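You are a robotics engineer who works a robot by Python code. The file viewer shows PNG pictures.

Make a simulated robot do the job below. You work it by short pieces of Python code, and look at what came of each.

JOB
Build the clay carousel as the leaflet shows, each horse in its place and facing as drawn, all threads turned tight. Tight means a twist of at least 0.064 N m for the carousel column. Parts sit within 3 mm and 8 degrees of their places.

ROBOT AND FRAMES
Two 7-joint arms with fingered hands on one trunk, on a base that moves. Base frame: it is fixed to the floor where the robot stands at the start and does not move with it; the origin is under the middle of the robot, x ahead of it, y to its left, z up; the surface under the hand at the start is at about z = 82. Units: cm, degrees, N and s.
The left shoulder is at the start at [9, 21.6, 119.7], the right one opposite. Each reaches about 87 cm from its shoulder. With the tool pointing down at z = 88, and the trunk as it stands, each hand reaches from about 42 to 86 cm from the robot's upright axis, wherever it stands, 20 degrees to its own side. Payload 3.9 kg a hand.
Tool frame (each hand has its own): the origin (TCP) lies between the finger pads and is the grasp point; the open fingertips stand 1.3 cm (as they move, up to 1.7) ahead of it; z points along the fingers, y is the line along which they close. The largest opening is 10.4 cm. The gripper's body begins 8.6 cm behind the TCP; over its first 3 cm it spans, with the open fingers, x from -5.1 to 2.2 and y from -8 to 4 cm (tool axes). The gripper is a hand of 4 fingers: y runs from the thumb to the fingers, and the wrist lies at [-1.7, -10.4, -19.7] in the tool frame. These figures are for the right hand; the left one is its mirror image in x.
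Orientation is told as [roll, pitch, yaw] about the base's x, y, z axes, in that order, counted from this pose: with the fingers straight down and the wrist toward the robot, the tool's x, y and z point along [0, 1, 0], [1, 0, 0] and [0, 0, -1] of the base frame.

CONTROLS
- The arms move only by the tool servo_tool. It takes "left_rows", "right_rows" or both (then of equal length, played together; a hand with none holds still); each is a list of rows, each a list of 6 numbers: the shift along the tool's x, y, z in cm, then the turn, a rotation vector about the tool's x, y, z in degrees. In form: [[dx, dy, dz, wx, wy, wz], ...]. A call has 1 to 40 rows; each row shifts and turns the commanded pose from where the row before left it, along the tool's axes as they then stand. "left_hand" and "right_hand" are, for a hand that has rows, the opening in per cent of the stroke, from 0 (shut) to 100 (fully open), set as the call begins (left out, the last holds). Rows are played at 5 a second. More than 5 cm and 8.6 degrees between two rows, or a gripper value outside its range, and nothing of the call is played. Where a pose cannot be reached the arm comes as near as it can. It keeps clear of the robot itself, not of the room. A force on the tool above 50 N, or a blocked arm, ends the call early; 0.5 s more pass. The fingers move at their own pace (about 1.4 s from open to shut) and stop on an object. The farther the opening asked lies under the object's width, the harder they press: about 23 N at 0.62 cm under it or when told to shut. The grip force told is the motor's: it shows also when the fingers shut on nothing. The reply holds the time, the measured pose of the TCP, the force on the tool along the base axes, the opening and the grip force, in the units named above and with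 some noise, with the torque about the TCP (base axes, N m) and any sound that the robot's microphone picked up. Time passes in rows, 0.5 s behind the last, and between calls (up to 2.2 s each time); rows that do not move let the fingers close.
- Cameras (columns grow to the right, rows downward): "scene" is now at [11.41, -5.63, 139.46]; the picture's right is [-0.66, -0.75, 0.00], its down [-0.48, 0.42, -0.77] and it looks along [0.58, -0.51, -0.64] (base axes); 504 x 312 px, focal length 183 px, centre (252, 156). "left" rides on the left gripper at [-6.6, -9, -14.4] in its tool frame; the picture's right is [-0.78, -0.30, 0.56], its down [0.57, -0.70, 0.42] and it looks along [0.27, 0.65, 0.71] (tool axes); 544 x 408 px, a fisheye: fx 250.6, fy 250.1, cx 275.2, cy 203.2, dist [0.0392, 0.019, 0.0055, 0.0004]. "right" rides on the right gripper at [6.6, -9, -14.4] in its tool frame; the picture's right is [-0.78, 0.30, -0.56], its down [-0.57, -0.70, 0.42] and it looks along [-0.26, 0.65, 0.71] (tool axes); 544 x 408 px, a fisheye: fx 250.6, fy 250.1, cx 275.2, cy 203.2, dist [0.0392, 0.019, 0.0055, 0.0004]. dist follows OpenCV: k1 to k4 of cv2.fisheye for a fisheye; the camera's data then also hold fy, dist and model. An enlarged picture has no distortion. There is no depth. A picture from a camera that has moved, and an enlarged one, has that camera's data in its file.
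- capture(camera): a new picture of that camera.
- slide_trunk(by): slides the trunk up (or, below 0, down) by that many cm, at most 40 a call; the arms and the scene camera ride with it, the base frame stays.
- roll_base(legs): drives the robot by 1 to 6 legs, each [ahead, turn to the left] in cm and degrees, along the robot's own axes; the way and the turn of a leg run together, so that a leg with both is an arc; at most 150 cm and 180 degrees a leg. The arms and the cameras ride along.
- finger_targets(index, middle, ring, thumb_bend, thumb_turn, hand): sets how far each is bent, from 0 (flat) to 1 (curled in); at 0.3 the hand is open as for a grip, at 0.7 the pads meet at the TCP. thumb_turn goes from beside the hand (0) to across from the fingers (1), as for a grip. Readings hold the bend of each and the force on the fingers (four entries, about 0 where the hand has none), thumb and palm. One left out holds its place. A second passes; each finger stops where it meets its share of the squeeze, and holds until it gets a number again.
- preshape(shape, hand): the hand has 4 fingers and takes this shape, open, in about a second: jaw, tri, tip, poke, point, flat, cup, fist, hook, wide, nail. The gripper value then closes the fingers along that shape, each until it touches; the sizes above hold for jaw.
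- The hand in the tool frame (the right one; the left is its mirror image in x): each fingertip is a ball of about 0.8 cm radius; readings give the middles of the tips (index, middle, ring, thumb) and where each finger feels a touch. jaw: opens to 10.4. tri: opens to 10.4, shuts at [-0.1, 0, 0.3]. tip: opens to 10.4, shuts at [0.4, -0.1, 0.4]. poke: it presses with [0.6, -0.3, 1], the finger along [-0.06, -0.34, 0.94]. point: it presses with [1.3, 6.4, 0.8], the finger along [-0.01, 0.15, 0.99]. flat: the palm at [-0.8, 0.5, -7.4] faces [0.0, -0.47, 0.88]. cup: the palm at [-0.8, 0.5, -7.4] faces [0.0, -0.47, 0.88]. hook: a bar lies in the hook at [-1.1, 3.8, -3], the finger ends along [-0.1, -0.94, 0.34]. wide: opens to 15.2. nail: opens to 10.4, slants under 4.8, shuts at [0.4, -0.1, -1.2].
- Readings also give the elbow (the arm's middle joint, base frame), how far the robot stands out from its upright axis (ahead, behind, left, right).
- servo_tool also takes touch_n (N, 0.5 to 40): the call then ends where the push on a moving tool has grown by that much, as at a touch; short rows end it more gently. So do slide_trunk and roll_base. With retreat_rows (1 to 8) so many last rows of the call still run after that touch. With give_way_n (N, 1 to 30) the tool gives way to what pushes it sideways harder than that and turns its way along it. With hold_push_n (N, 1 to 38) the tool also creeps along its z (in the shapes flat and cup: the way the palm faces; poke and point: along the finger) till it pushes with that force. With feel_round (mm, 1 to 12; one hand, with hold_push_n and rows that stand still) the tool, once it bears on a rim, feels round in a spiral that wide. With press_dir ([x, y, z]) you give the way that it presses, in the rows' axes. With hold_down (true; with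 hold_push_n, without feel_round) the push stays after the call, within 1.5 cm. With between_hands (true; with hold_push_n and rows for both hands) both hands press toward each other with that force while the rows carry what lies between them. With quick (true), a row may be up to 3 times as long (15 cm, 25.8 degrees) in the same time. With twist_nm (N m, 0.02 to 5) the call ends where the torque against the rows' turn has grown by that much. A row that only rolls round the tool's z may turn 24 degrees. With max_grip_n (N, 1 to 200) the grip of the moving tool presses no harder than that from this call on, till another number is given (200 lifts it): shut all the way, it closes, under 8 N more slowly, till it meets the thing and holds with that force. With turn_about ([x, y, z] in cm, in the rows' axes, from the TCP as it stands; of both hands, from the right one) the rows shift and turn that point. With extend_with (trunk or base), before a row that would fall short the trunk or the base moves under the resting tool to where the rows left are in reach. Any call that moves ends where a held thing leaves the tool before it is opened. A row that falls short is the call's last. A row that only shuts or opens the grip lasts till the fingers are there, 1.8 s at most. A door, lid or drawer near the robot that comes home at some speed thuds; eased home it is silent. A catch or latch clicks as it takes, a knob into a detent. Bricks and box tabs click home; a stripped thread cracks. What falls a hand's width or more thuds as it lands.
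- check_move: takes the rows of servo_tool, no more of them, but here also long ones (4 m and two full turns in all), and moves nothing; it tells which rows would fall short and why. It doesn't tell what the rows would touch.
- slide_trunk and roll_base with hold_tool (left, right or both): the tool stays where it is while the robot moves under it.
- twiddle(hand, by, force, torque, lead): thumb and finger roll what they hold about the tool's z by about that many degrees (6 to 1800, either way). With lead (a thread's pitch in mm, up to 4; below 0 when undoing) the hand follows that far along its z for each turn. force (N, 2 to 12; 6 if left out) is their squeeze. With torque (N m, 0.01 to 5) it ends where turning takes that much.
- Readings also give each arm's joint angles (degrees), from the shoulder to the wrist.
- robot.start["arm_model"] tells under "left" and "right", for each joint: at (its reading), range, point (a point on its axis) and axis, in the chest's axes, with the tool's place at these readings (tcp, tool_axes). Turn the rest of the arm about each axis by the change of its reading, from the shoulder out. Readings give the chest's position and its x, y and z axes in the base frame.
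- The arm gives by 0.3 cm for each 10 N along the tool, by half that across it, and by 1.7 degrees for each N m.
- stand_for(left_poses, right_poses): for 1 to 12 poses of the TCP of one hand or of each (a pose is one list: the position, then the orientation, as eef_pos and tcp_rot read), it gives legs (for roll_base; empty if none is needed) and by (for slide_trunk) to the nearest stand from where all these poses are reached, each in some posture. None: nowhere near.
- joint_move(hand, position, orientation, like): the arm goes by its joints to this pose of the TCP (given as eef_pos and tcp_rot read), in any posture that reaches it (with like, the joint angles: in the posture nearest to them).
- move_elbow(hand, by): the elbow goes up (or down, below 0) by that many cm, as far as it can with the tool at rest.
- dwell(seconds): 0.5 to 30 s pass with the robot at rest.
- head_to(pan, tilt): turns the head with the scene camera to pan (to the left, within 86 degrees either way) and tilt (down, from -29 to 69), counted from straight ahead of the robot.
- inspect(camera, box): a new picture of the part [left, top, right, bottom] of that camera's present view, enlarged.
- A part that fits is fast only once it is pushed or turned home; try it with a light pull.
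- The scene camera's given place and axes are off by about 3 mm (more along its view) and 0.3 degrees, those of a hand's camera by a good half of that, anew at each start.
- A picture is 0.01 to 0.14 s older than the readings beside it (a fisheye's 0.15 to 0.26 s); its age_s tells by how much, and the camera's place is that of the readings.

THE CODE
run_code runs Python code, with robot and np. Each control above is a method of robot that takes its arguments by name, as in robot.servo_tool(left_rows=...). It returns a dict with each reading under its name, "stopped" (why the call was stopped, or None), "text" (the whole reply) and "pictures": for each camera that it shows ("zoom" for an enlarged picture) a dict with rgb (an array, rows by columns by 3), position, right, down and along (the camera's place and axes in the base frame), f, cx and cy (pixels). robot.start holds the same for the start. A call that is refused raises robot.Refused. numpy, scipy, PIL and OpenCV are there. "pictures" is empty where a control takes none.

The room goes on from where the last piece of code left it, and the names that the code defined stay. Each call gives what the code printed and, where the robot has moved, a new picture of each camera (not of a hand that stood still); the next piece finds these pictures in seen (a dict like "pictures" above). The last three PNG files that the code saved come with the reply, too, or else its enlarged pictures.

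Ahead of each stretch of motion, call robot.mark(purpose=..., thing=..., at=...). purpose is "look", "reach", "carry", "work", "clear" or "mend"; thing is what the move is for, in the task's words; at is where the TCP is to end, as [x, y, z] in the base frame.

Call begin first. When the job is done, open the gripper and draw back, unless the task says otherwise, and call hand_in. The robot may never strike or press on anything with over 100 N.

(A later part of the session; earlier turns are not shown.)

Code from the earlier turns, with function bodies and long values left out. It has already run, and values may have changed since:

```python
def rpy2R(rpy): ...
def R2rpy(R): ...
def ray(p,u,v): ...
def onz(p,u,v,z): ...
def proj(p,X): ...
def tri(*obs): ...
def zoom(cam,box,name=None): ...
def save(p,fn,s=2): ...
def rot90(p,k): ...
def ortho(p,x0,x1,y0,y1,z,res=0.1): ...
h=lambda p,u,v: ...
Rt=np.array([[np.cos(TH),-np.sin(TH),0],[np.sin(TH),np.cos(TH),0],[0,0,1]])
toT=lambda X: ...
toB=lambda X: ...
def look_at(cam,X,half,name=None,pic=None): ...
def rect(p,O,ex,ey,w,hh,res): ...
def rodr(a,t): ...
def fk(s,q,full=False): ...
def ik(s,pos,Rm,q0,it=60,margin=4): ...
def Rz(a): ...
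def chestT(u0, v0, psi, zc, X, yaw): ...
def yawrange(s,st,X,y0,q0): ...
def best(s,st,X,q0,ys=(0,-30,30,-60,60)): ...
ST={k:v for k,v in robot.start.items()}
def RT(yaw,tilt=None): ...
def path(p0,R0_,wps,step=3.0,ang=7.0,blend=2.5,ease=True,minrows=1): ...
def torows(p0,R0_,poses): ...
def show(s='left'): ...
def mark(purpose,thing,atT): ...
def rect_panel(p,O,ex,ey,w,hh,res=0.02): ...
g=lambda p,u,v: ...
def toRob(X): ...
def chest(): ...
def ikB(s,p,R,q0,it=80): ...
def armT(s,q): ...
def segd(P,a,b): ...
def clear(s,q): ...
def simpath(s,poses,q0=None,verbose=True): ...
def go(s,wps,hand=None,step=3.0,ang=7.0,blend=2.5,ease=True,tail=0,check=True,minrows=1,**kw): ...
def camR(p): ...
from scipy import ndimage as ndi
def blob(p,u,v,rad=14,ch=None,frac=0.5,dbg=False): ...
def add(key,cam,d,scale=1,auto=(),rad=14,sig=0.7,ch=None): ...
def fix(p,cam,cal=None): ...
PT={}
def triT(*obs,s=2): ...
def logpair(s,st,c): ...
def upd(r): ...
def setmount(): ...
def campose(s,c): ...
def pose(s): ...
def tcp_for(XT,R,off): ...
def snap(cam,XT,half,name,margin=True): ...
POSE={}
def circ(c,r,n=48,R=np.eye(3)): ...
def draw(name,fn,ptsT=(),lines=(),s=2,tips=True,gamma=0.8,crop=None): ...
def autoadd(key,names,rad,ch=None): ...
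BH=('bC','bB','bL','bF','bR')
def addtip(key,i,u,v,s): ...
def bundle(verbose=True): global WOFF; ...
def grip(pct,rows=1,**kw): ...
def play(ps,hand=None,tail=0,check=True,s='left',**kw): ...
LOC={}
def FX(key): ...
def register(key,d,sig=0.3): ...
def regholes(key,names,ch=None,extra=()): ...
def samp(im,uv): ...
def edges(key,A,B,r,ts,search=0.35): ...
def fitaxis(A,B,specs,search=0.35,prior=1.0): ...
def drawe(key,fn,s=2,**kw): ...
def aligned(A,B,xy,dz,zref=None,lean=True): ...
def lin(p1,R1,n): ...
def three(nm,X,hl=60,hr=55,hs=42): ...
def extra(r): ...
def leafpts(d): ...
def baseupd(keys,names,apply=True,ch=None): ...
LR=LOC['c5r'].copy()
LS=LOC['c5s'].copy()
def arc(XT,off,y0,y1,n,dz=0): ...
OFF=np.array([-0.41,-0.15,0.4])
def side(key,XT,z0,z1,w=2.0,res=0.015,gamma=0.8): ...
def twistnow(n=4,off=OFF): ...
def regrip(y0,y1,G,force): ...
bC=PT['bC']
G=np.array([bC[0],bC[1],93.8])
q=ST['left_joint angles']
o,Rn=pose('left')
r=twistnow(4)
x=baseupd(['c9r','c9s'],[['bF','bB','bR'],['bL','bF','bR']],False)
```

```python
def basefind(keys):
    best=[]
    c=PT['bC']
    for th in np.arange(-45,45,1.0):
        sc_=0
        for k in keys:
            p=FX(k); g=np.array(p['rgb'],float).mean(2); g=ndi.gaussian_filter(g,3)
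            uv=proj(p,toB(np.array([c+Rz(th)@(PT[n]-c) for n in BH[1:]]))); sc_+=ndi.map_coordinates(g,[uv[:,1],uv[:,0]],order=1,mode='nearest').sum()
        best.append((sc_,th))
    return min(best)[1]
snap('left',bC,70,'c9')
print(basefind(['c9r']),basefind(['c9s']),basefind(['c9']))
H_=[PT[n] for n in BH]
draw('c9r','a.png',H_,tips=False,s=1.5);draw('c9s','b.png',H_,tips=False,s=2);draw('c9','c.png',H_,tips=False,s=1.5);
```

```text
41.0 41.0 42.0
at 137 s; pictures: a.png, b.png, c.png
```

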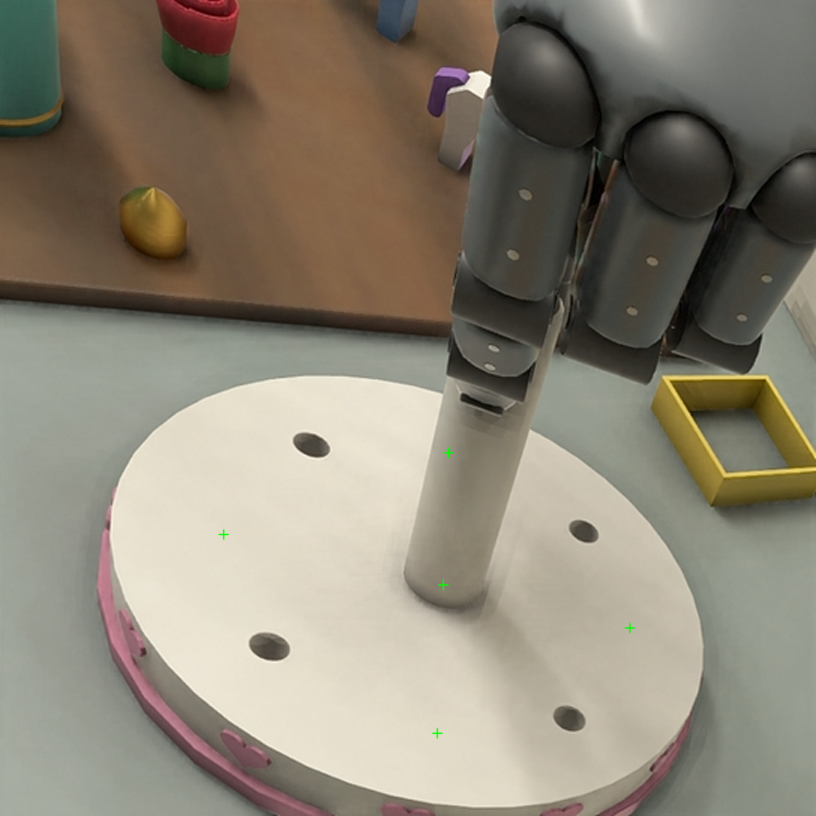

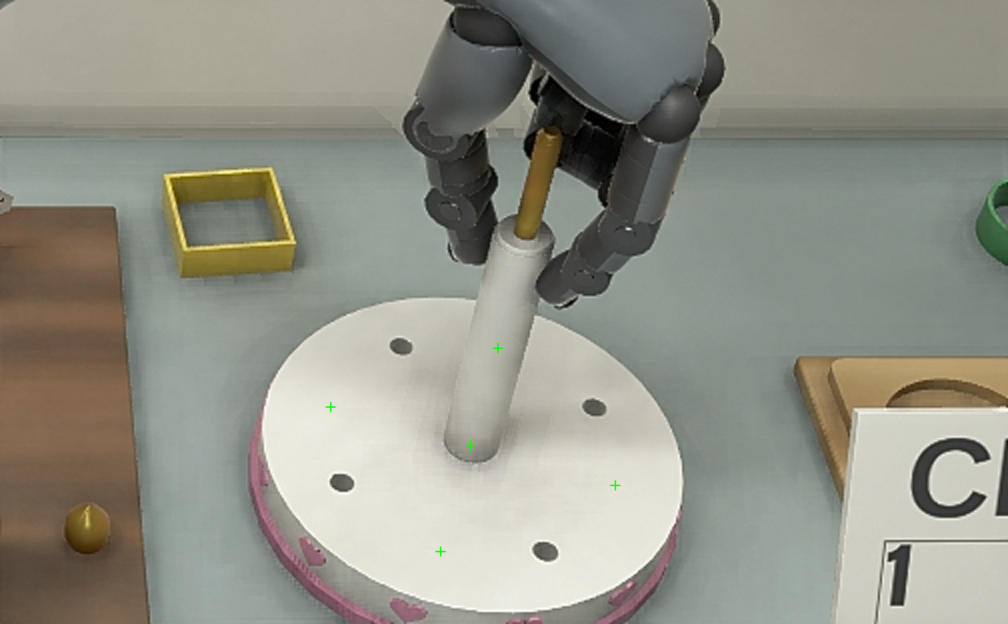

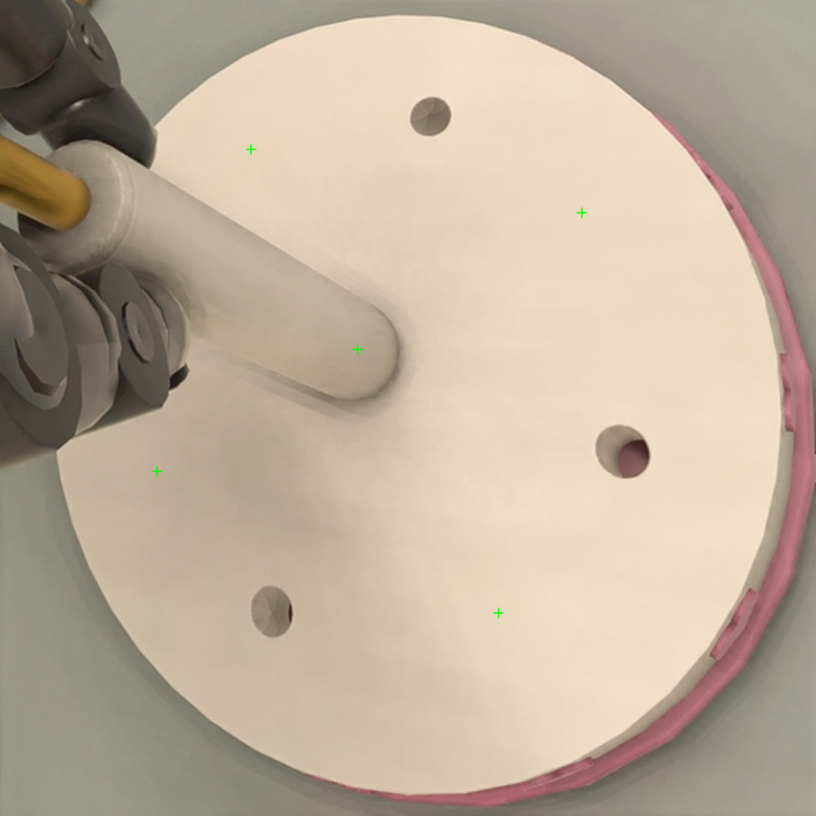

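```python
def turnPT(th):
    c=PT['bC']
    for n in BH[1:]: PT[n]=c+Rz(th)@(PT[n]-c)
turnPT(41)
print(baseupd(['c9r','c9s'],[['bF','bB','bR','bL'],['bL','bF','bR','bB']])); bC=PT['bC']
o,Rn=pose('left'); G=toT(o+Rn@OFF); print(G,bC)
mark('work','carousel column',G+[0,0,0.3])
G1=G+[0,0,0.25]
ps=lin(tcp_for(G1,RT(-112),OFF),RT(-112),2)+arc(G1,OFF,-112,-69,8)+[(tcp_for(G+[0,0,z],RT(-69),OFF),RT(-69)) for z in (0.1,-0.05,-0.15)]
r=play(ps,tail=2); print(ST['left_mean force'],ST['left_finger forces'])
snap('right',bC+[0,0,5],55,'c10r');snap('scene',bC+[0,0,7],42,'c10s'); LOC['c10r']=LR; LOC['c10s']=LS
print(basefind(['c10r']),basefind(['c10s']))
draw('c10r','a.png',[PT[n] for n in BH],tips=False,s=1.5);
```

```text
base moved [-0.02  0.05  0.17] res [-0.1  0.1  0.2  0.1  0.2 -0.4  0.4  1.1 -0.2  0.5 -0.4  0.6 -0.5  0.5 -0.4  0.5]
[-0.02  0.05  0.17]
[ 77.5  -48.73  93.74] [ 77.49 -48.58  84.33]
left t=140.0 T [ 77.79 -48.83  94.2 ] rpyT [ -0.05  -0.11 -69.24] w 1.14 gf 13.1 F [-0.2, -1.5, -2.8] M [-0.01, -0.05, -0.02] stop: None
[-0.51, -0.99, -3.24] [13.6, 0.0, 0.0, 0.0, 12.0, 0.1]
42.0 43.0
at 140 s; pictures: scene, left, a.png
```

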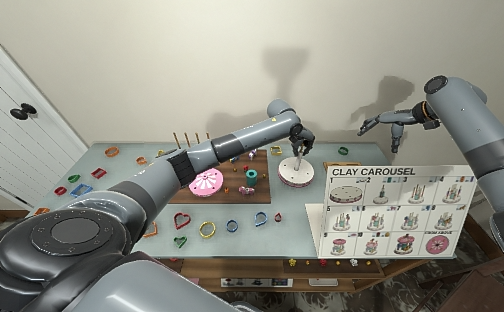

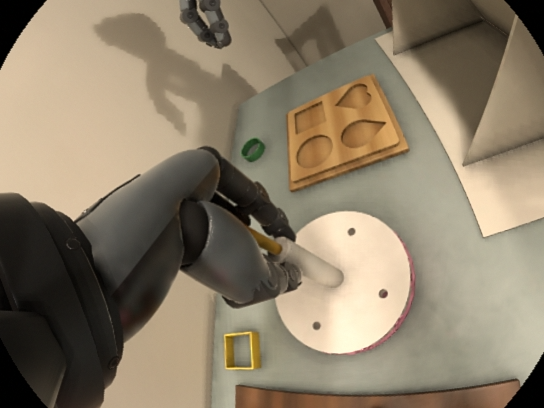

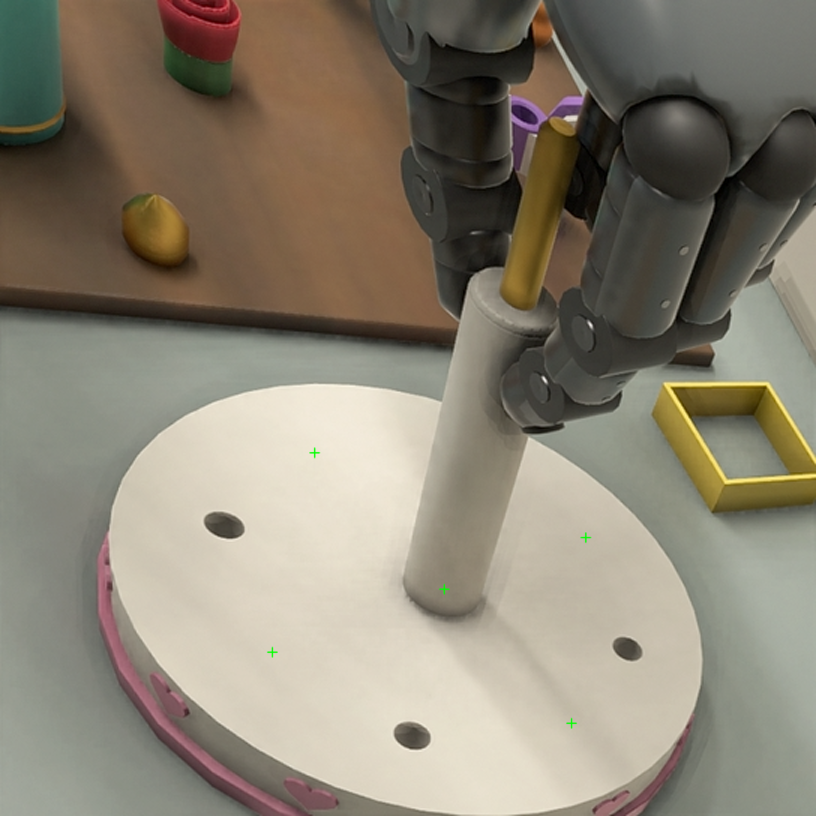

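```python
turnPT(42.5); baseupd(['c10r','c10s'],[['bF','bR','bL'][:0]+[n for n in BH[1:] if PT[n][1]<-46],[n for n in BH[1:] if PT[n][0]<81]]); bC=PT['bC']
print({n:(PT[n].round(2),round(np.degrees(np.arctan2(*(PT[n]-bC)[1::-1])),1)) for n in BH})
mark('work','carousel column',G+[0,0,0.2])
r=upd(robot.servo_tool(left_rows=[[0.]*6]*8,hold_push_n=6)); show(); print(extra(r),ST['left_mean force'])
o,Rn=pose('left'); y0=R2rpy(Rt.T@Rn)[2]
piv=Rn.T@(toB([bC[0],bC[1],toT(o+Rn@OFF)[2]])-o); print('axis in tool',piv)
r=upd(robot.servo_tool(left_rows=[[0,0,0,0,0,2.0]]*23,hold_push_n=6,twist_nm=0.085,turn_about=[-0.39,-0.17,0.4])); show(); print(extra(r))
print(ST['left_fingertips'],ST['left_finger forces'],ST['left_touch'])
r=twistnow(6)
snap('right',bC+[0,0,5],55,'c11r');snap('scene',bC+[0,0,7],42,'c11s'); LOC['c11r']=LR; LOC['c11s']=LS
print(basefind(['c11r']),basefind(['c11s']))
draw('c11r','a.png',[PT[n] for n in BH],tips=False,s=1.5);
```

```text
base moved [-0.12 -0.09  0.14] res [ 0.7  0.7 -0.4 -0.6  0.4 -0.3  0.   0.6 -0.1  0.7 -0.2  0.8]
{'bC': (array([ 77.37, -48.67,  84.33]), np.float64(0.0)), 'bB': (array([ 79.75, -44.04,  84.32]), np.float64(62.8)), 'bL': (array([ 72.75, -46.3 ,  84.31]), np.float64(152.9)), 'bF': (array([ 74.99, -53.3 ,  84.33]), np.float64(-117.1)), 'bR': (array([ 82.01, -51.04,  84.33]), np.float64(-27.1))}
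left t=141.8 T [ 77.9  -48.71  94.05] rpyT [ -0.    -0.24 -69.16] w 1.16 gf 13.1 F [-0.8, -0.3, 7.5] M [0.02, 0.03, -0.01] stop: None
[] [-0.68, -0.86, 5.57]
axis in tool [-0.48 -0.23  0.4 ]
left t=146.8 T [ 77.64 -49.13  94.02] rpyT [   0.04   -0.23 -114.97] w 1.16 gf 12.8 F [0.3, -0.4, 7.1] M [0.05, 0.02, 0.0] stop: None
[]
[[-0.87, 1.24, 0.41], [1.15, -0.27, -5.78], [3.0, -0.48, -6.32], [0.15, -1.7, 0.28]] [14.4, 0.1, 0.0, 0.0, 13.5, 0.0] [[-0.63, 0.7, 0.45], None, None, [-0.1, -1.09, 0.3]]
axis twist [0.005, 0.034, -0.023, 0.036, 0.007, 0.015] mean 0.012 M [0.03 0.02 0.02] F [-0.81 -0.72  6.  ]
0.0 0.0
at 150 s; pictures: scene, left, a.png
```

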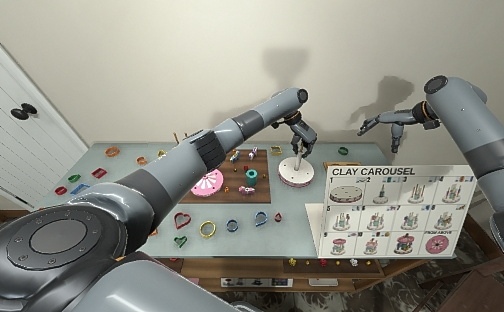

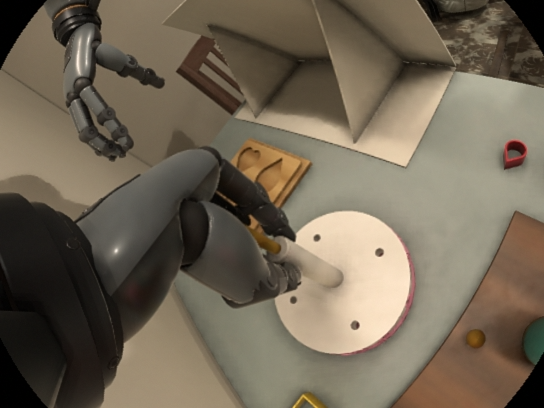

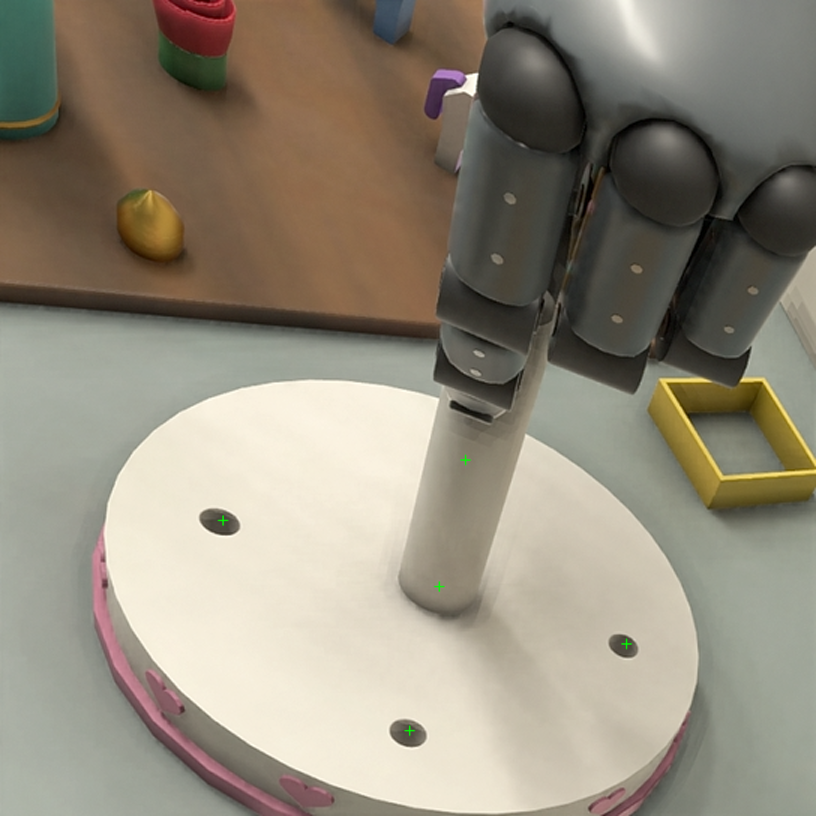

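```python
OFF=np.array([-0.41,-0.17,0.4])
def yawnow(): return R2rpy(Rt.T@pose('left')[1])[2]
def stroke(tw,deg=3.0,y1=-42,y2=-114):
    o,Rn=pose('left'); G=np.array([bC[0],bC[1],93.75])
    mark('work','carousel column',G+[0,0,0.4])
    regrip(yawnow(),y1,G,13)
    play(lin(tcp_for(G,RT(y1),OFF),RT(y1),1),hand=0,tail=4,max_grip_n=13)
    n=int(round((y1-y2)/deg))
    r=upd(robot.servo_tool(left_rows=[[0.]*6]*3+[[0,0,0,0,0,deg]]*n,hold_push_n=5,twist_nm=tw,turn_about=[float(x) for x in OFF])); show(); print(extra(r))
    return r
r=stroke(0.07)
if r['stopped']: twistnow(5)
snap('right',bC+[0,0,5],55,'c12r');snap('scene',bC+[0,0,7],42,'c12s'); LOC['c12r']=LR; LOC['c12s']=LS
print(basefind(['c12r']),basefind(['c12s']))
x=baseupd(['c12r','c12s'],[['bL','bF','bR'],['bL','bF','bB']],False)
x0=baseupd(['c11r','c11s'],[['bL','bF','bR'],['bL','bF','bB']],False)
save(np.hstack([np.vstack([side(k+'s',bC[:2]+d[:2],93.5,100.5),side(k+'r',bC[:2]+d[:2],82.5,86.5)]) for k,d in (('c11',x0),('c12',x))]),'a.png',1.5)
```

```text
left t=153.9 T [ 77.91 -48.36  93.71] rpyT [ -0.09   0.07 -42.  ] w 3.15 gf 0.1 F [-0.9, 0.8, -0.4] M [0.01, 0.02, -0.04] stop: None
pinch error [ 0.14  0.11 -0.44] [0.1, 0.1, 0.1, 0.0, 0.0, 0.0]
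left t=155.4 T [ 77.67 -48.53  94.12] rpyT [ -0.03   0.09 -42.05] w 1.55 gf 5.9 F [-0.7, -0.3, 0.6] M [-0.05, 0.0, -0.01] stop: None
left t=161.2 T [ 77.65 -48.97  93.95] rpyT [   0.14    0.12 -113.69] w 1.44 gf 12.8 F [1.3, -0.1, 5.9] M [0.02, -0.01, 0.02] stop: None
[]
0.0 0.0
base moved [ 0.08 -0.01  0.11] res [ 0.3  0.5 -0.6 -0.5  0.4 -0.5  0.3  0.1  0.   0.   0.3  0.1]
base moved [-0.06 -0.03 -0.  ] res [ 0.8 -0.4 -0.2 -1.   1.2 -0.7  0.6  1.4  0.5  1.5  0.7  1.2]
at 161 s; pictures: scene, a.png
```

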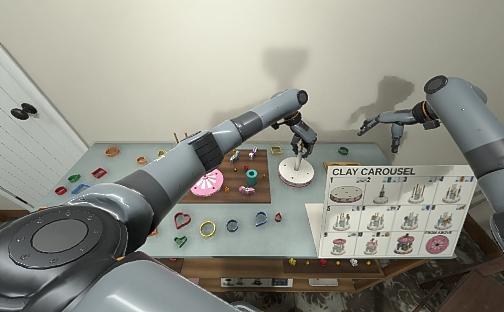

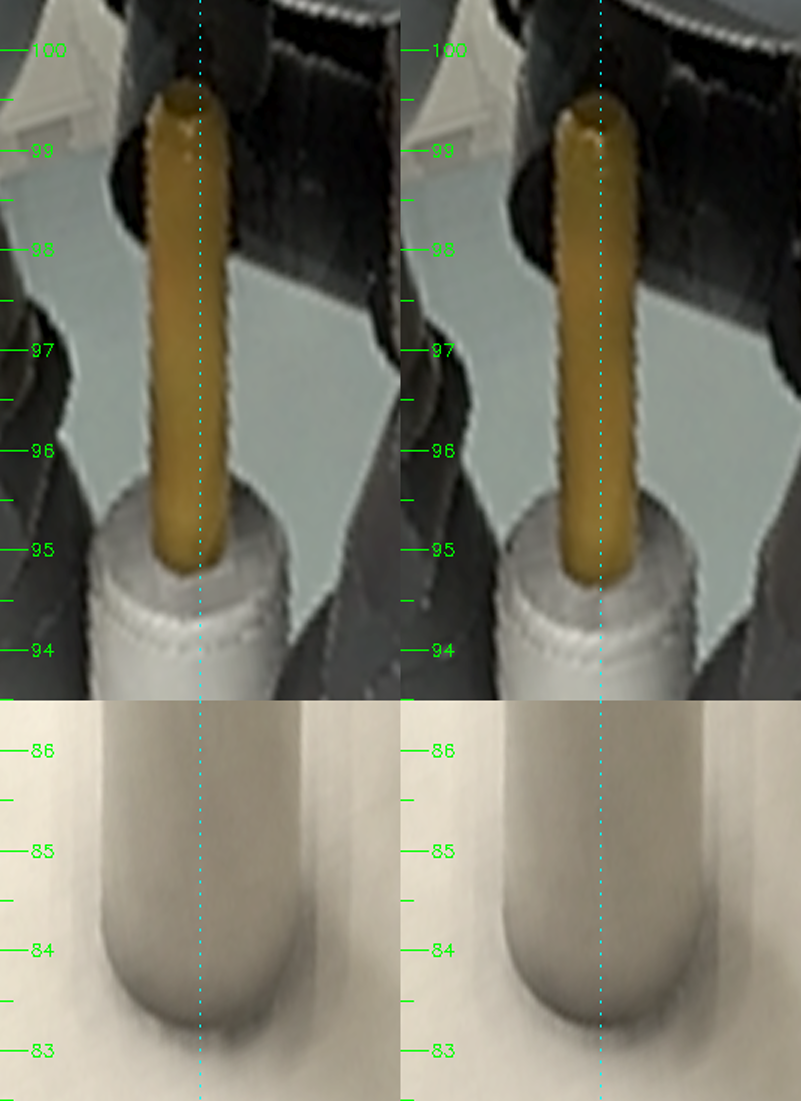

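```python
for n in BH: PT[n]=PT[n]+[x[0],x[1],0]
bC=PT['bC']
def stroke(tw,deg=3.0,y1=-38,y2=-116):
    G=np.array([bC[0],bC[1],93.75])
    mark('work','carousel column',G+[0,0,0.4])
    o,Rn=pose('left'); Fz=ST['left_contact_force'][2]
    y0=yawnow(); ps=[(o,Rn)]+arc(G+[0,0,0.06*max(0,Fz)],OFF,y0,y1,int(np.ceil(abs(y1-y0)/7.3)))
    play(ps,hand=29,tail=0)
    play(lin(tcp_for(G,RT(y1),OFF),RT(y1),1),hand=0,tail=4,max_grip_n=13)
    n=int(round((y1-y2)/deg))
    r=upd(robot.servo_tool(left_rows=[[0.]*6]*3+[[0,0,0,0,0,deg]]*n,hold_push_n=5,twist_nm=tw,turn_about=[float(x) for x in OFF])); show(); print(extra(r))
    return r
r=stroke(0.07)
twistnow(5); print(ST['left_fingertips'],ST['left_touch'])
snap('right',bC+[0,0,5],55,'c13r');snap('scene',bC+[0,0,7],42,'c13s'); LOC['c13r']=LR; LOC['c13s']=LS
print(basefind(['c13r']),basefind(['c13s']))
x=baseupd(['c13r','c13s'],[['bL','bF','bR'],['bL','bF','bB']],False)
regholes('c13r',['bL','bF','bR']);regholes('c13s',['bL','bF','bB']);regholes('c12r',['bL','bF','bR']);regholes('c12s',['bL','bF','bB'])
save(np.hstack([np.vstack([side(k+'s',bC[:2],93.5,100.5),side(k+'r',bC[:2],82.5,86.5)]) for k in ('c12','c13')]),'a.png',1.5)
```

```text
left t=164.9 T [ 77.78 -48.47  94.34] rpyT [  0.1    0.12 -38.02] w 2.94 gf 0.0 F [0.5, -0.2, 0.1] M [0.03, 0.01, 0.0] stop: None
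left t=166.4 T [ 77.79 -48.46  93.91] rpyT [  0.08   0.23 -38.08] w 1.47 gf 12.2 F [-0.9, 0.5, -0.4] M [0.01, -0.01, 0.02] stop: None
left t=172.7 T [ 77.7  -49.11  93.85] rpyT [   0.03    0.18 -116.31] w 1.47 gf 12.9 F [0.7, -0.6, 5.1] M [0.03, 0.02, 0.0] stop: None
[]
axis twist [-0.0, 0.018, 0.03, 0.017, 0.008] mean 0.015 M [0.02 0.03 0.02] F [-0.21 -0.34  5.07]
[[-0.76, 1.15, 0.44], [1.04, -0.31, -5.72], [3.05, -0.43, -6.4], [-0.01, -1.71, 0.21]] [[-0.75, 0.82, 0.37], None, None, [-0.26, -1.19, 0.18]]
0.0 0.0
base moved [0.03 0.11 0.28] res [ 0.2  2.2 -0.7  0.6 -0.4  0.5 -1.2 -0.3 -1.6 -0.5 -1.4 -0.2]
c13r reg [-0.12  0.07  0.13 -0.11  0.1  -0.03] res px [ 0.2  0.5 -0.8 -0.3  0.3 -0.1]
c13s reg [ 0.01 -0.    0.03  0.01  0.    0.03] res px [ 0.  -0.  -0.1  0.1  0.1 -0. ]
c12r reg [-0.08 -0.01  0.06 -0.04  0.11 -0.02] res px [ 0.2  0.5 -0.8 -0.3  0.4 -0.2]
c12s reg [0.01 0.   0.04 0.   0.   0.02] res px [-0.  -0.  -0.1  0.   0.2 -0. ]
at 175 s; pictures: scene, a.png
```

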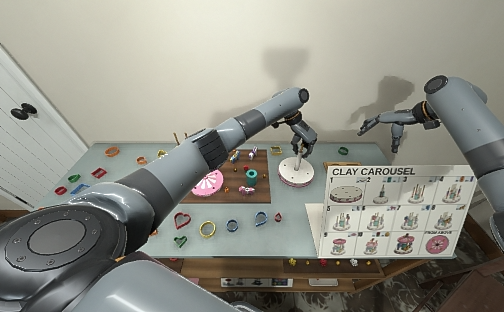

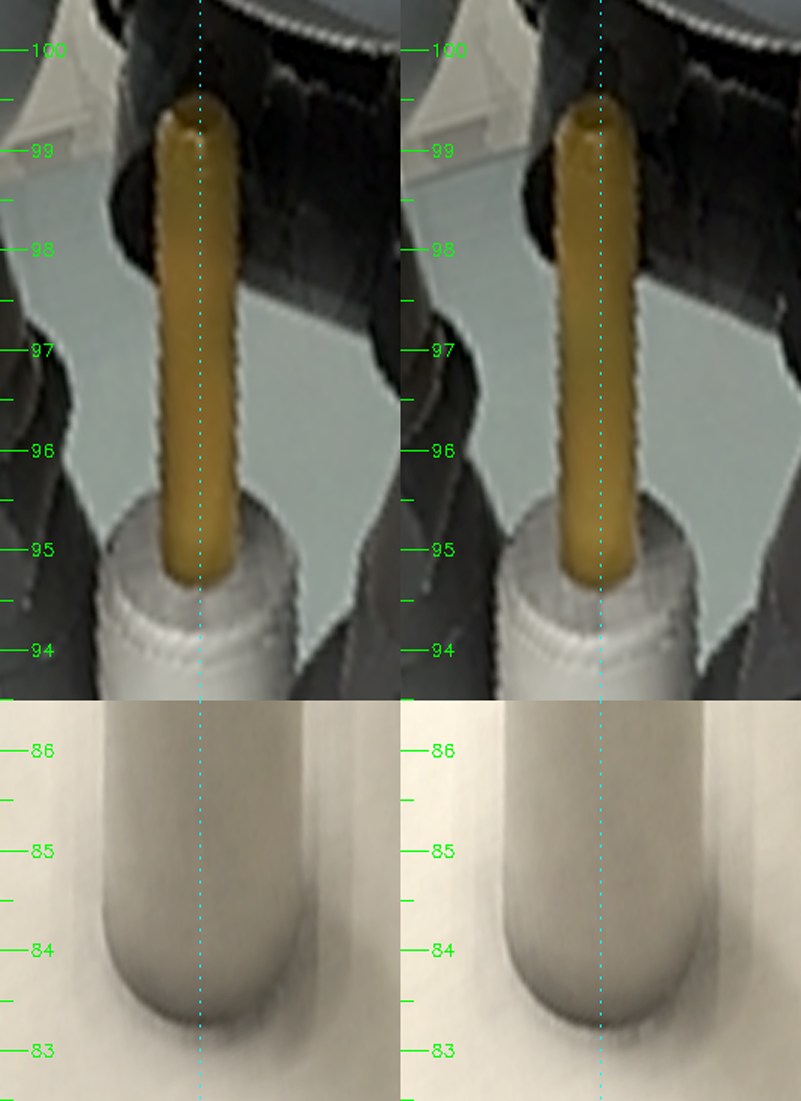

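```python
for n in BH: PT[n]=PT[n]+[x[0],x[1],0]
bC=PT['bC']
r=stroke(0.07)
if r['stopped']: twistnow(5)
snap('right',bC+[0,0,5],55,'c14r');snap('scene',bC+[0,0,7],42,'c14s'); LOC['c14r']=LR; LOC['c14s']=LS
print(basefind(['c14r']),basefind(['c14s']))
x=baseupd(['c14r','c14s'],[['bL','bF','bR'],['bL','bF','bB']],False)
def selfcentre(k):
    keep={n:PT[n].copy() for n in BH}; LOC[k]=LS
    turnPT(basefind([k])); ns=[n for n in BH[1:] if not (abs(np.degrees(np.arctan2(*(PT[n]-PT['bC'])[1::-1]))+22)<22) and not(k=='c5s' and PT[n][1]<-52)]
    baseupd([k],[ns]); c=PT['bC'].copy(); PT.update(keep); return c
save(np.hstack([side(k,selfcentre(k),93.8,100.2,w=1.3) for k in ('c5s','c6s','c7s','c9s','c11s','c12s','c13s','c14s')]),'a.png',1.1)
```

```text
left t=178.9 T [ 77.99 -48.48  94.27] rpyT [ -0.38  -0.08 -37.79] w 2.91 gf 0.1 F [0.2, -0.5, -0.2] M [0.03, -0.01, -0.01] stop: None
left t=180.4 T [ 77.82 -48.3   93.89] rpyT [  0.1    0.18 -38.05] w 1.44 gf 12.7 F [-0.6, -2.5, 1.7] M [-0.04, -0.01, 0.03] stop: None
left t=186.6 T [ 77.83 -49.11  93.73] rpyT [   0.08    0.25 -116.03] w 1.59 gf 12.3 F [-0.1, -4.7, 3.9] M [-0.02, 0.03, 0.07] stop: None
[]
-1.0 -1.0
base moved [-0.11 -0.19 -0.76] res [-0.1  0.3 -0.9 -0.8  0.1 -0.8  1.  -0.8  0.6 -1.   0.8 -0.7]
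base moved [-0.09 -0.03 -0.51] res [ 0.   0.1 -0.  -0. ]
base moved [ 0.01 -0.06  0.27] res [ 0.1  0.   0.1 -0.1 -0.2  0.1]
base moved [-0.    0.08  1.24] res [ 0.1 -0.   0.1 -0.  -0.2  0. ]
base moved [ 0.06 -0.05  0.34] res [-0.   0.   0.2 -0.1 -0.1  0.1 -0.1  0. ]
base moved [-0.04 -0.11  0.09] res [ 0.1 -0.   0.1 -0.  -0.2  0. ]
base moved [-0.03 -0.1   0.1 ] res [ 0.1  0.   0.1  0.  -0.2 -0. ]
base moved [-0.04 -0.1   0.11] res [ 0.1 -0.   0.1  0.  -0.2  0. ]
base moved [-0.18 -0.13  0.1 ] res [ 0.1 -0.   0.1  0.  -0.1 -0. ]
at 187 s; pictures: scene, a.png
```

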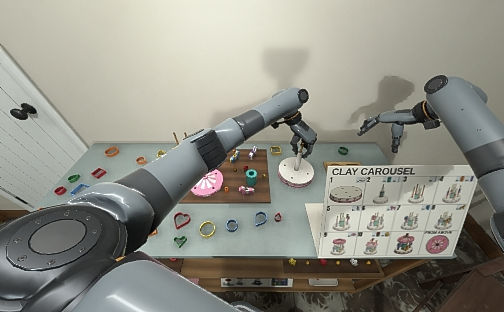

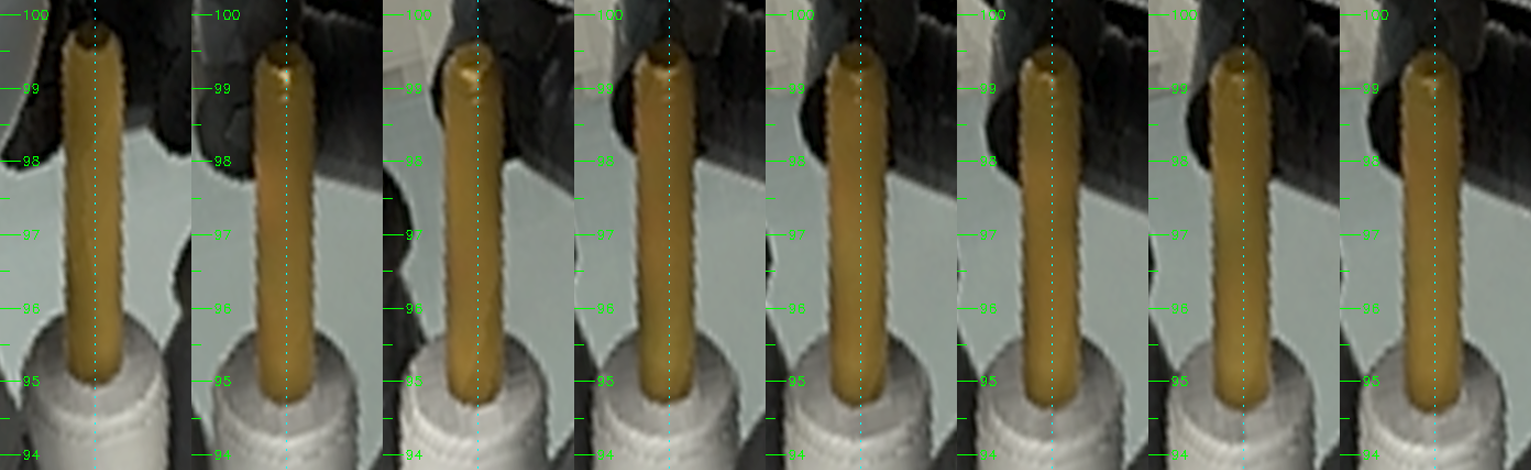

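```python
r=twistnow(6); print(ST['left_fingertips'],ST['left_touch'],ST['left_finger forces'])
snap('scene',bC+[0,0,7],42,'c15s'); c=selfcentre('c15s'); o,Rn=pose('left'); print(c,toT(o+Rn@OFF))
```

```text
axis twist [0.084, 0.081, 0.072, 0.071, 0.08, 0.071] mean 0.077 M [-0.03  0.04  0.09] F [-0.44 -4.77  3.81]
[[-0.76, 1.37, 0.37], [1.1, -0.31, -5.69], [3.0, -0.56, -6.37], [-0.01, -1.51, 0.19]] [[-0.74, 0.92, 0.36], None, None, [-0.25, -0.95, 0.23]] [13.5, 0.0, 0.0, 0.0, 10.7, 0.0]
base moved [-0.19 -0.1   0.04] res [ 0.1 -0.   0.1  0.  -0.2  0. ]
[ 77.29 -48.66  84.33] [ 77.37 -48.66  93.5 ]
at 190 s; pictures: scene, 326_zoom.png
```

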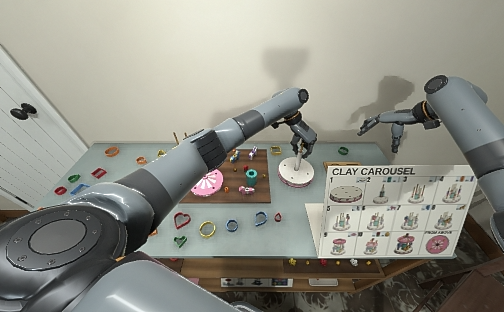

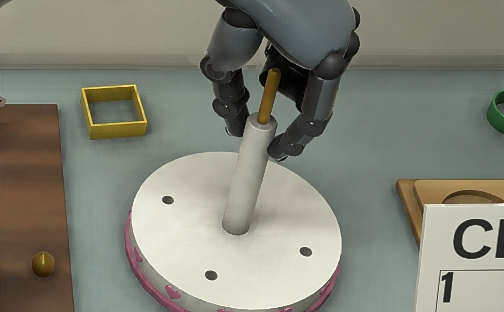

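```python
o,Rn=pose('left'); d=Rn.T@np.array([-0.01,-0.11,0]); print(ST['left_joint angles'])
rows=[[float(d[0]),float(d[1]),0,0,0,0]]+[[0,0,0,0,0,0.75]]*6
mark('work','carousel column',[77.7,-49.1,93.8])
r=upd(robot.servo_tool(left_rows=rows,hold_push_n=5,twist_nm=0.025,turn_about=[float(x) for x in OFF])); show(); print(extra(r))
r=twistnow(6); print(ST['left_fingertips'],ST['left_touch'],ST['left_finger forces'])
snap('scene',bC+[0,0,7],42,'c16s'); c=selfcentre('c16s'); save(side('c16s',c,93.8,100.2),'a.png',1)
```

```text
[65.0, 23.3, -40.2, 49.6, 88.2, -79.5, -65.6]
left t=191.3 T [ 77.67 -49.    93.76] rpyT [  -0.04   -0.07 -120.19] w 1.46 gf 12.7 F [-0.9, -1.7, 5.4] M [0.0, -0.02, 0.09] stop: None
[]
axis twist [0.108, 0.096, 0.089, 0.108, 0.07, 0.049] mean 0.087 M [0.   0.02 0.09] F [ 0.11 -1.97  4.47]
[[-0.76, 1.37, 0.37], [1.1, -0.31, -5.69], [3.0, -0.56, -6.37], [-0.01, -1.51, 0.19]] [[-0.7, 0.91, 0.4], None, None, [-0.16, -1.01, 0.21]] [12.6, 0.1, 0.0, 0.0, 10.8, 0.0]
base moved [-0.19 -0.09  0.04] res [ 0.1  0.   0.1 -0.  -0.2  0. ]
at 194 s; pictures: scene, left, a.png
```

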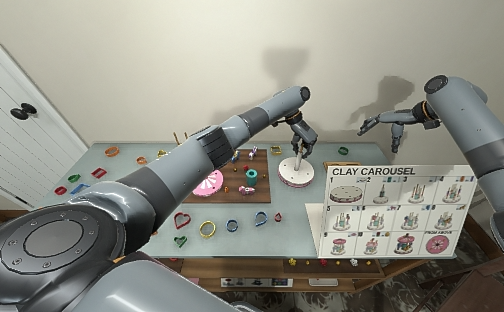

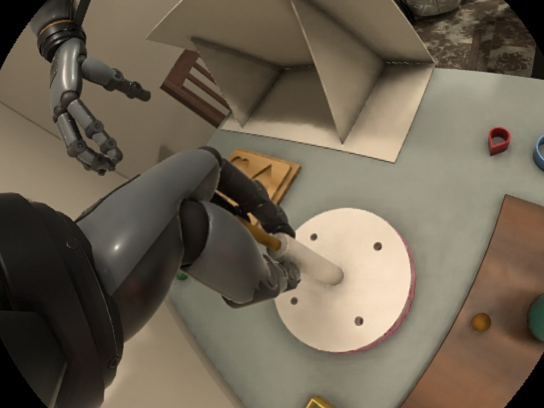

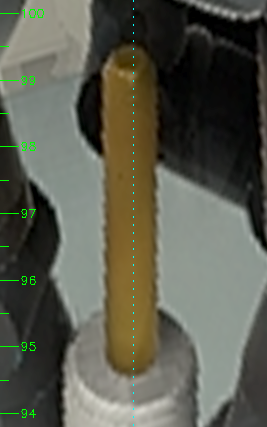

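```python
r=upd(robot.servo_tool(left_rows=[[0,0,0,0,0,0.9]]*5,hold_push_n=5,twist_nm=0.03,turn_about=[float(x) for x in OFF])); show(); print(extra(r))
r=twistnow(6)
snap('scene',bC+[0,0,7],42,'c17s'); c=selfcentre('c17s'); print(c)
snap('left',[71.6,-29.2,86],60,'d0'); draw('d0','a.png',[PT['drum']],[circ(PT['drum'],2.1),circ(PT['drum']*[1,1,0]+[0,0,82.55],2.1)],tips=False);
```

```text
left t=195.8 T [ 77.79 -49.13  93.71] rpyT [  -0.19    0.08 -125.02] w 1.45 gf 13.4 F [-1.0, -2.6, 4.5] M [0.0, 0.05, 0.06] stop: None
[]
axis twist [0.096, 0.095, 0.075, 0.075, 0.095, 0.085] mean 0.087 M [0.01 0.03 0.09] F [-0.69 -2.44  4.14]
base moved [-0.2  -0.08 -0.03] res [ 0.1 -0.   0.1  0.  -0.2  0. ]
[ 77.28 -48.64  84.33]
at 199 s; pictures: scene, left, a.png
```

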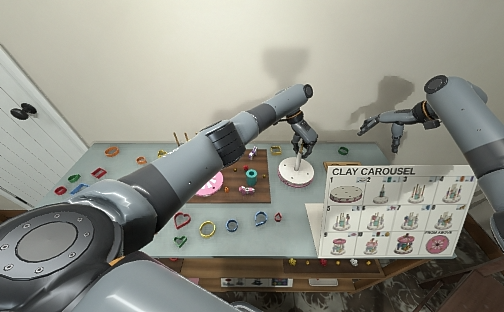

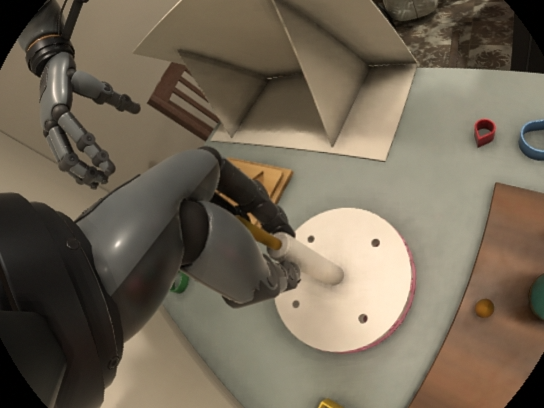

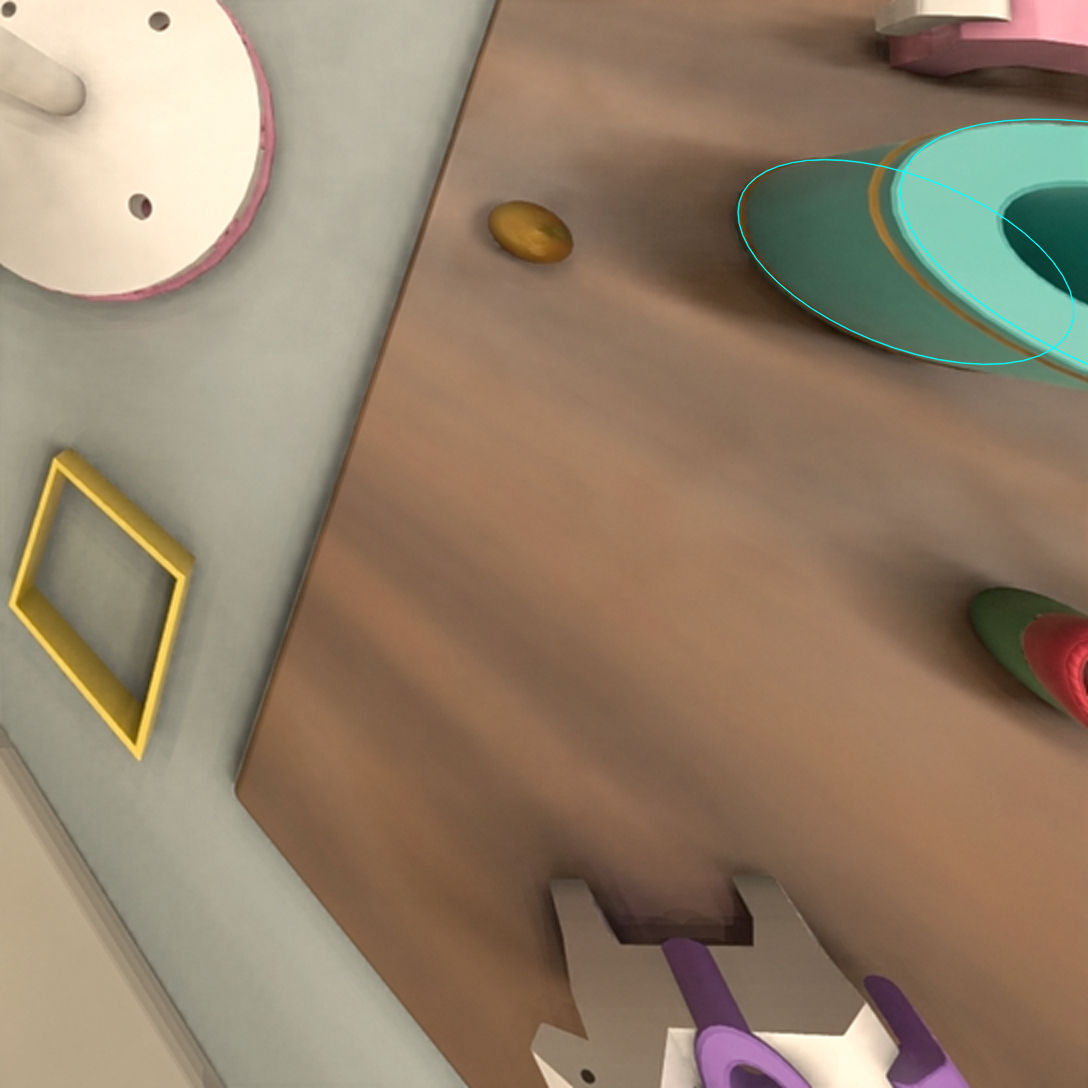

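```python
x=baseupd(['c17s'],[['bL','bF','bB']],False) if 'c17s' in LOC else None
for n in BH: PT[n]=PT[n]+[x[0],x[1],0]
bC=PT['bC']
def tool_plane(key,u,v,s,x):
    o,R=POSE[key]; a,d=ray(FX(key),u/s,v/s); a=R.T@(a-o); d=R.T@d; return a+d*(x-a[0])/d[0]
def tool_tri(k1,uv1,s1,k2,uv2,s2):
    X,e=tri((FX(k1),uv1[0]/s1,uv1[1]/s1),(FX(k2),uv2[0]/s2,uv2[1]/s2)); o,R=POSE[k1]; return R.T@(X-o),e
print('w3.9 iDIP',tool_tri('c1',(325,45),2,'c1s',(900,368),3)); print('tIP',tool_tri('c1',(470,735),2,'c1s',(620,450),3)); print('tMCP',tool_tri('c1',(290,705),2,'c1s',(585,342),3)); print('mDIP',tool_tri('c1',(40,85),2,'c1s',(718,298),3))
for n,uv,xx in [('iDIP',(900,368),-1.8),('iPIP',(908,262),-1.95),('iMCP',(835,85),-1.2),('mPIP',(822,258),0.2),('mDIP',(718,298),0.3),('tbase',(590,110),0)]: print(n,tool_plane('c1s',*uv,3,xx))
print('w2.2')
for n,uv,xx in [('iDIP',(908,452),-1.75),('iPIP',(957,380),-1.9),('iMCP',(985,185),-1.2),('tIP',(652,355),-0.95),('tMCP',(630,255),-1.3),('tbase',(700,75),0),('iouterPIP',(1000,370),-1.0),('touterMCP',(580,240),-0.9)]: print(n,tool_plane('c6s',*uv,3,xx))
print(tool_tri('c6',(362,540),2,'c6s',(652,355),3),tool_tri('c6',(200,590),2,'c6s',(630,255),3))
snap('scene',bC+[0,0,14],42,'hand_s'); draw('hand_s','a.png',s=3); snap('right',bC+[0,0,13],45,'hand_r'); draw('hand_r','b.png',s=1.6);
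```

```text
base moved [-0.2  -0.08 -1.03] res [ 0.1  0.  -0.2  0.   0.1 -0. ]
w3.9 iDIP (array([-1.75,  3.42, -0.64]), [0.02, 0.02])
tIP (array([-0.94, -3.73, -1.47]), [0.09, 0.09])
tMCP (array([-1.24, -4.23, -4.55]), [0.09, 0.09])
mDIP (array([-1.59, -0.5 , -5.12]), [0.87, 0.87])
iDIP [-1.8   3.41 -0.7 ]
iPIP [-1.95  3.85 -3.33]
iMCP [-1.2   3.01 -7.68]
mPIP [ 0.2   3.05 -2.85]
mDIP [ 0.3   0.23 -3.01]
tbase [ 0.   -2.28 -8.69]
w2.2
iDIP [-1.75  2.54 -0.79]
iPIP [-1.9   3.13 -3.13]
iMCP [-1.2   2.79 -7.73]
tIP [-0.95 -3.08 -1.69]
tMCP [-1.3  -3.87 -4.67]
tbase [-0.   -3.07 -8.58]
iouterPIP [-1.    4.02 -2.81]
touterMCP [-0.9  -4.95 -4.54]
(array([-0.91, -3.08, -1.66]), [0.0, 0.0]) (array([-0.88, -3.93, -4.24]), [0.08, 0.08])
at 199 s; pictures: a.png, b.png
```

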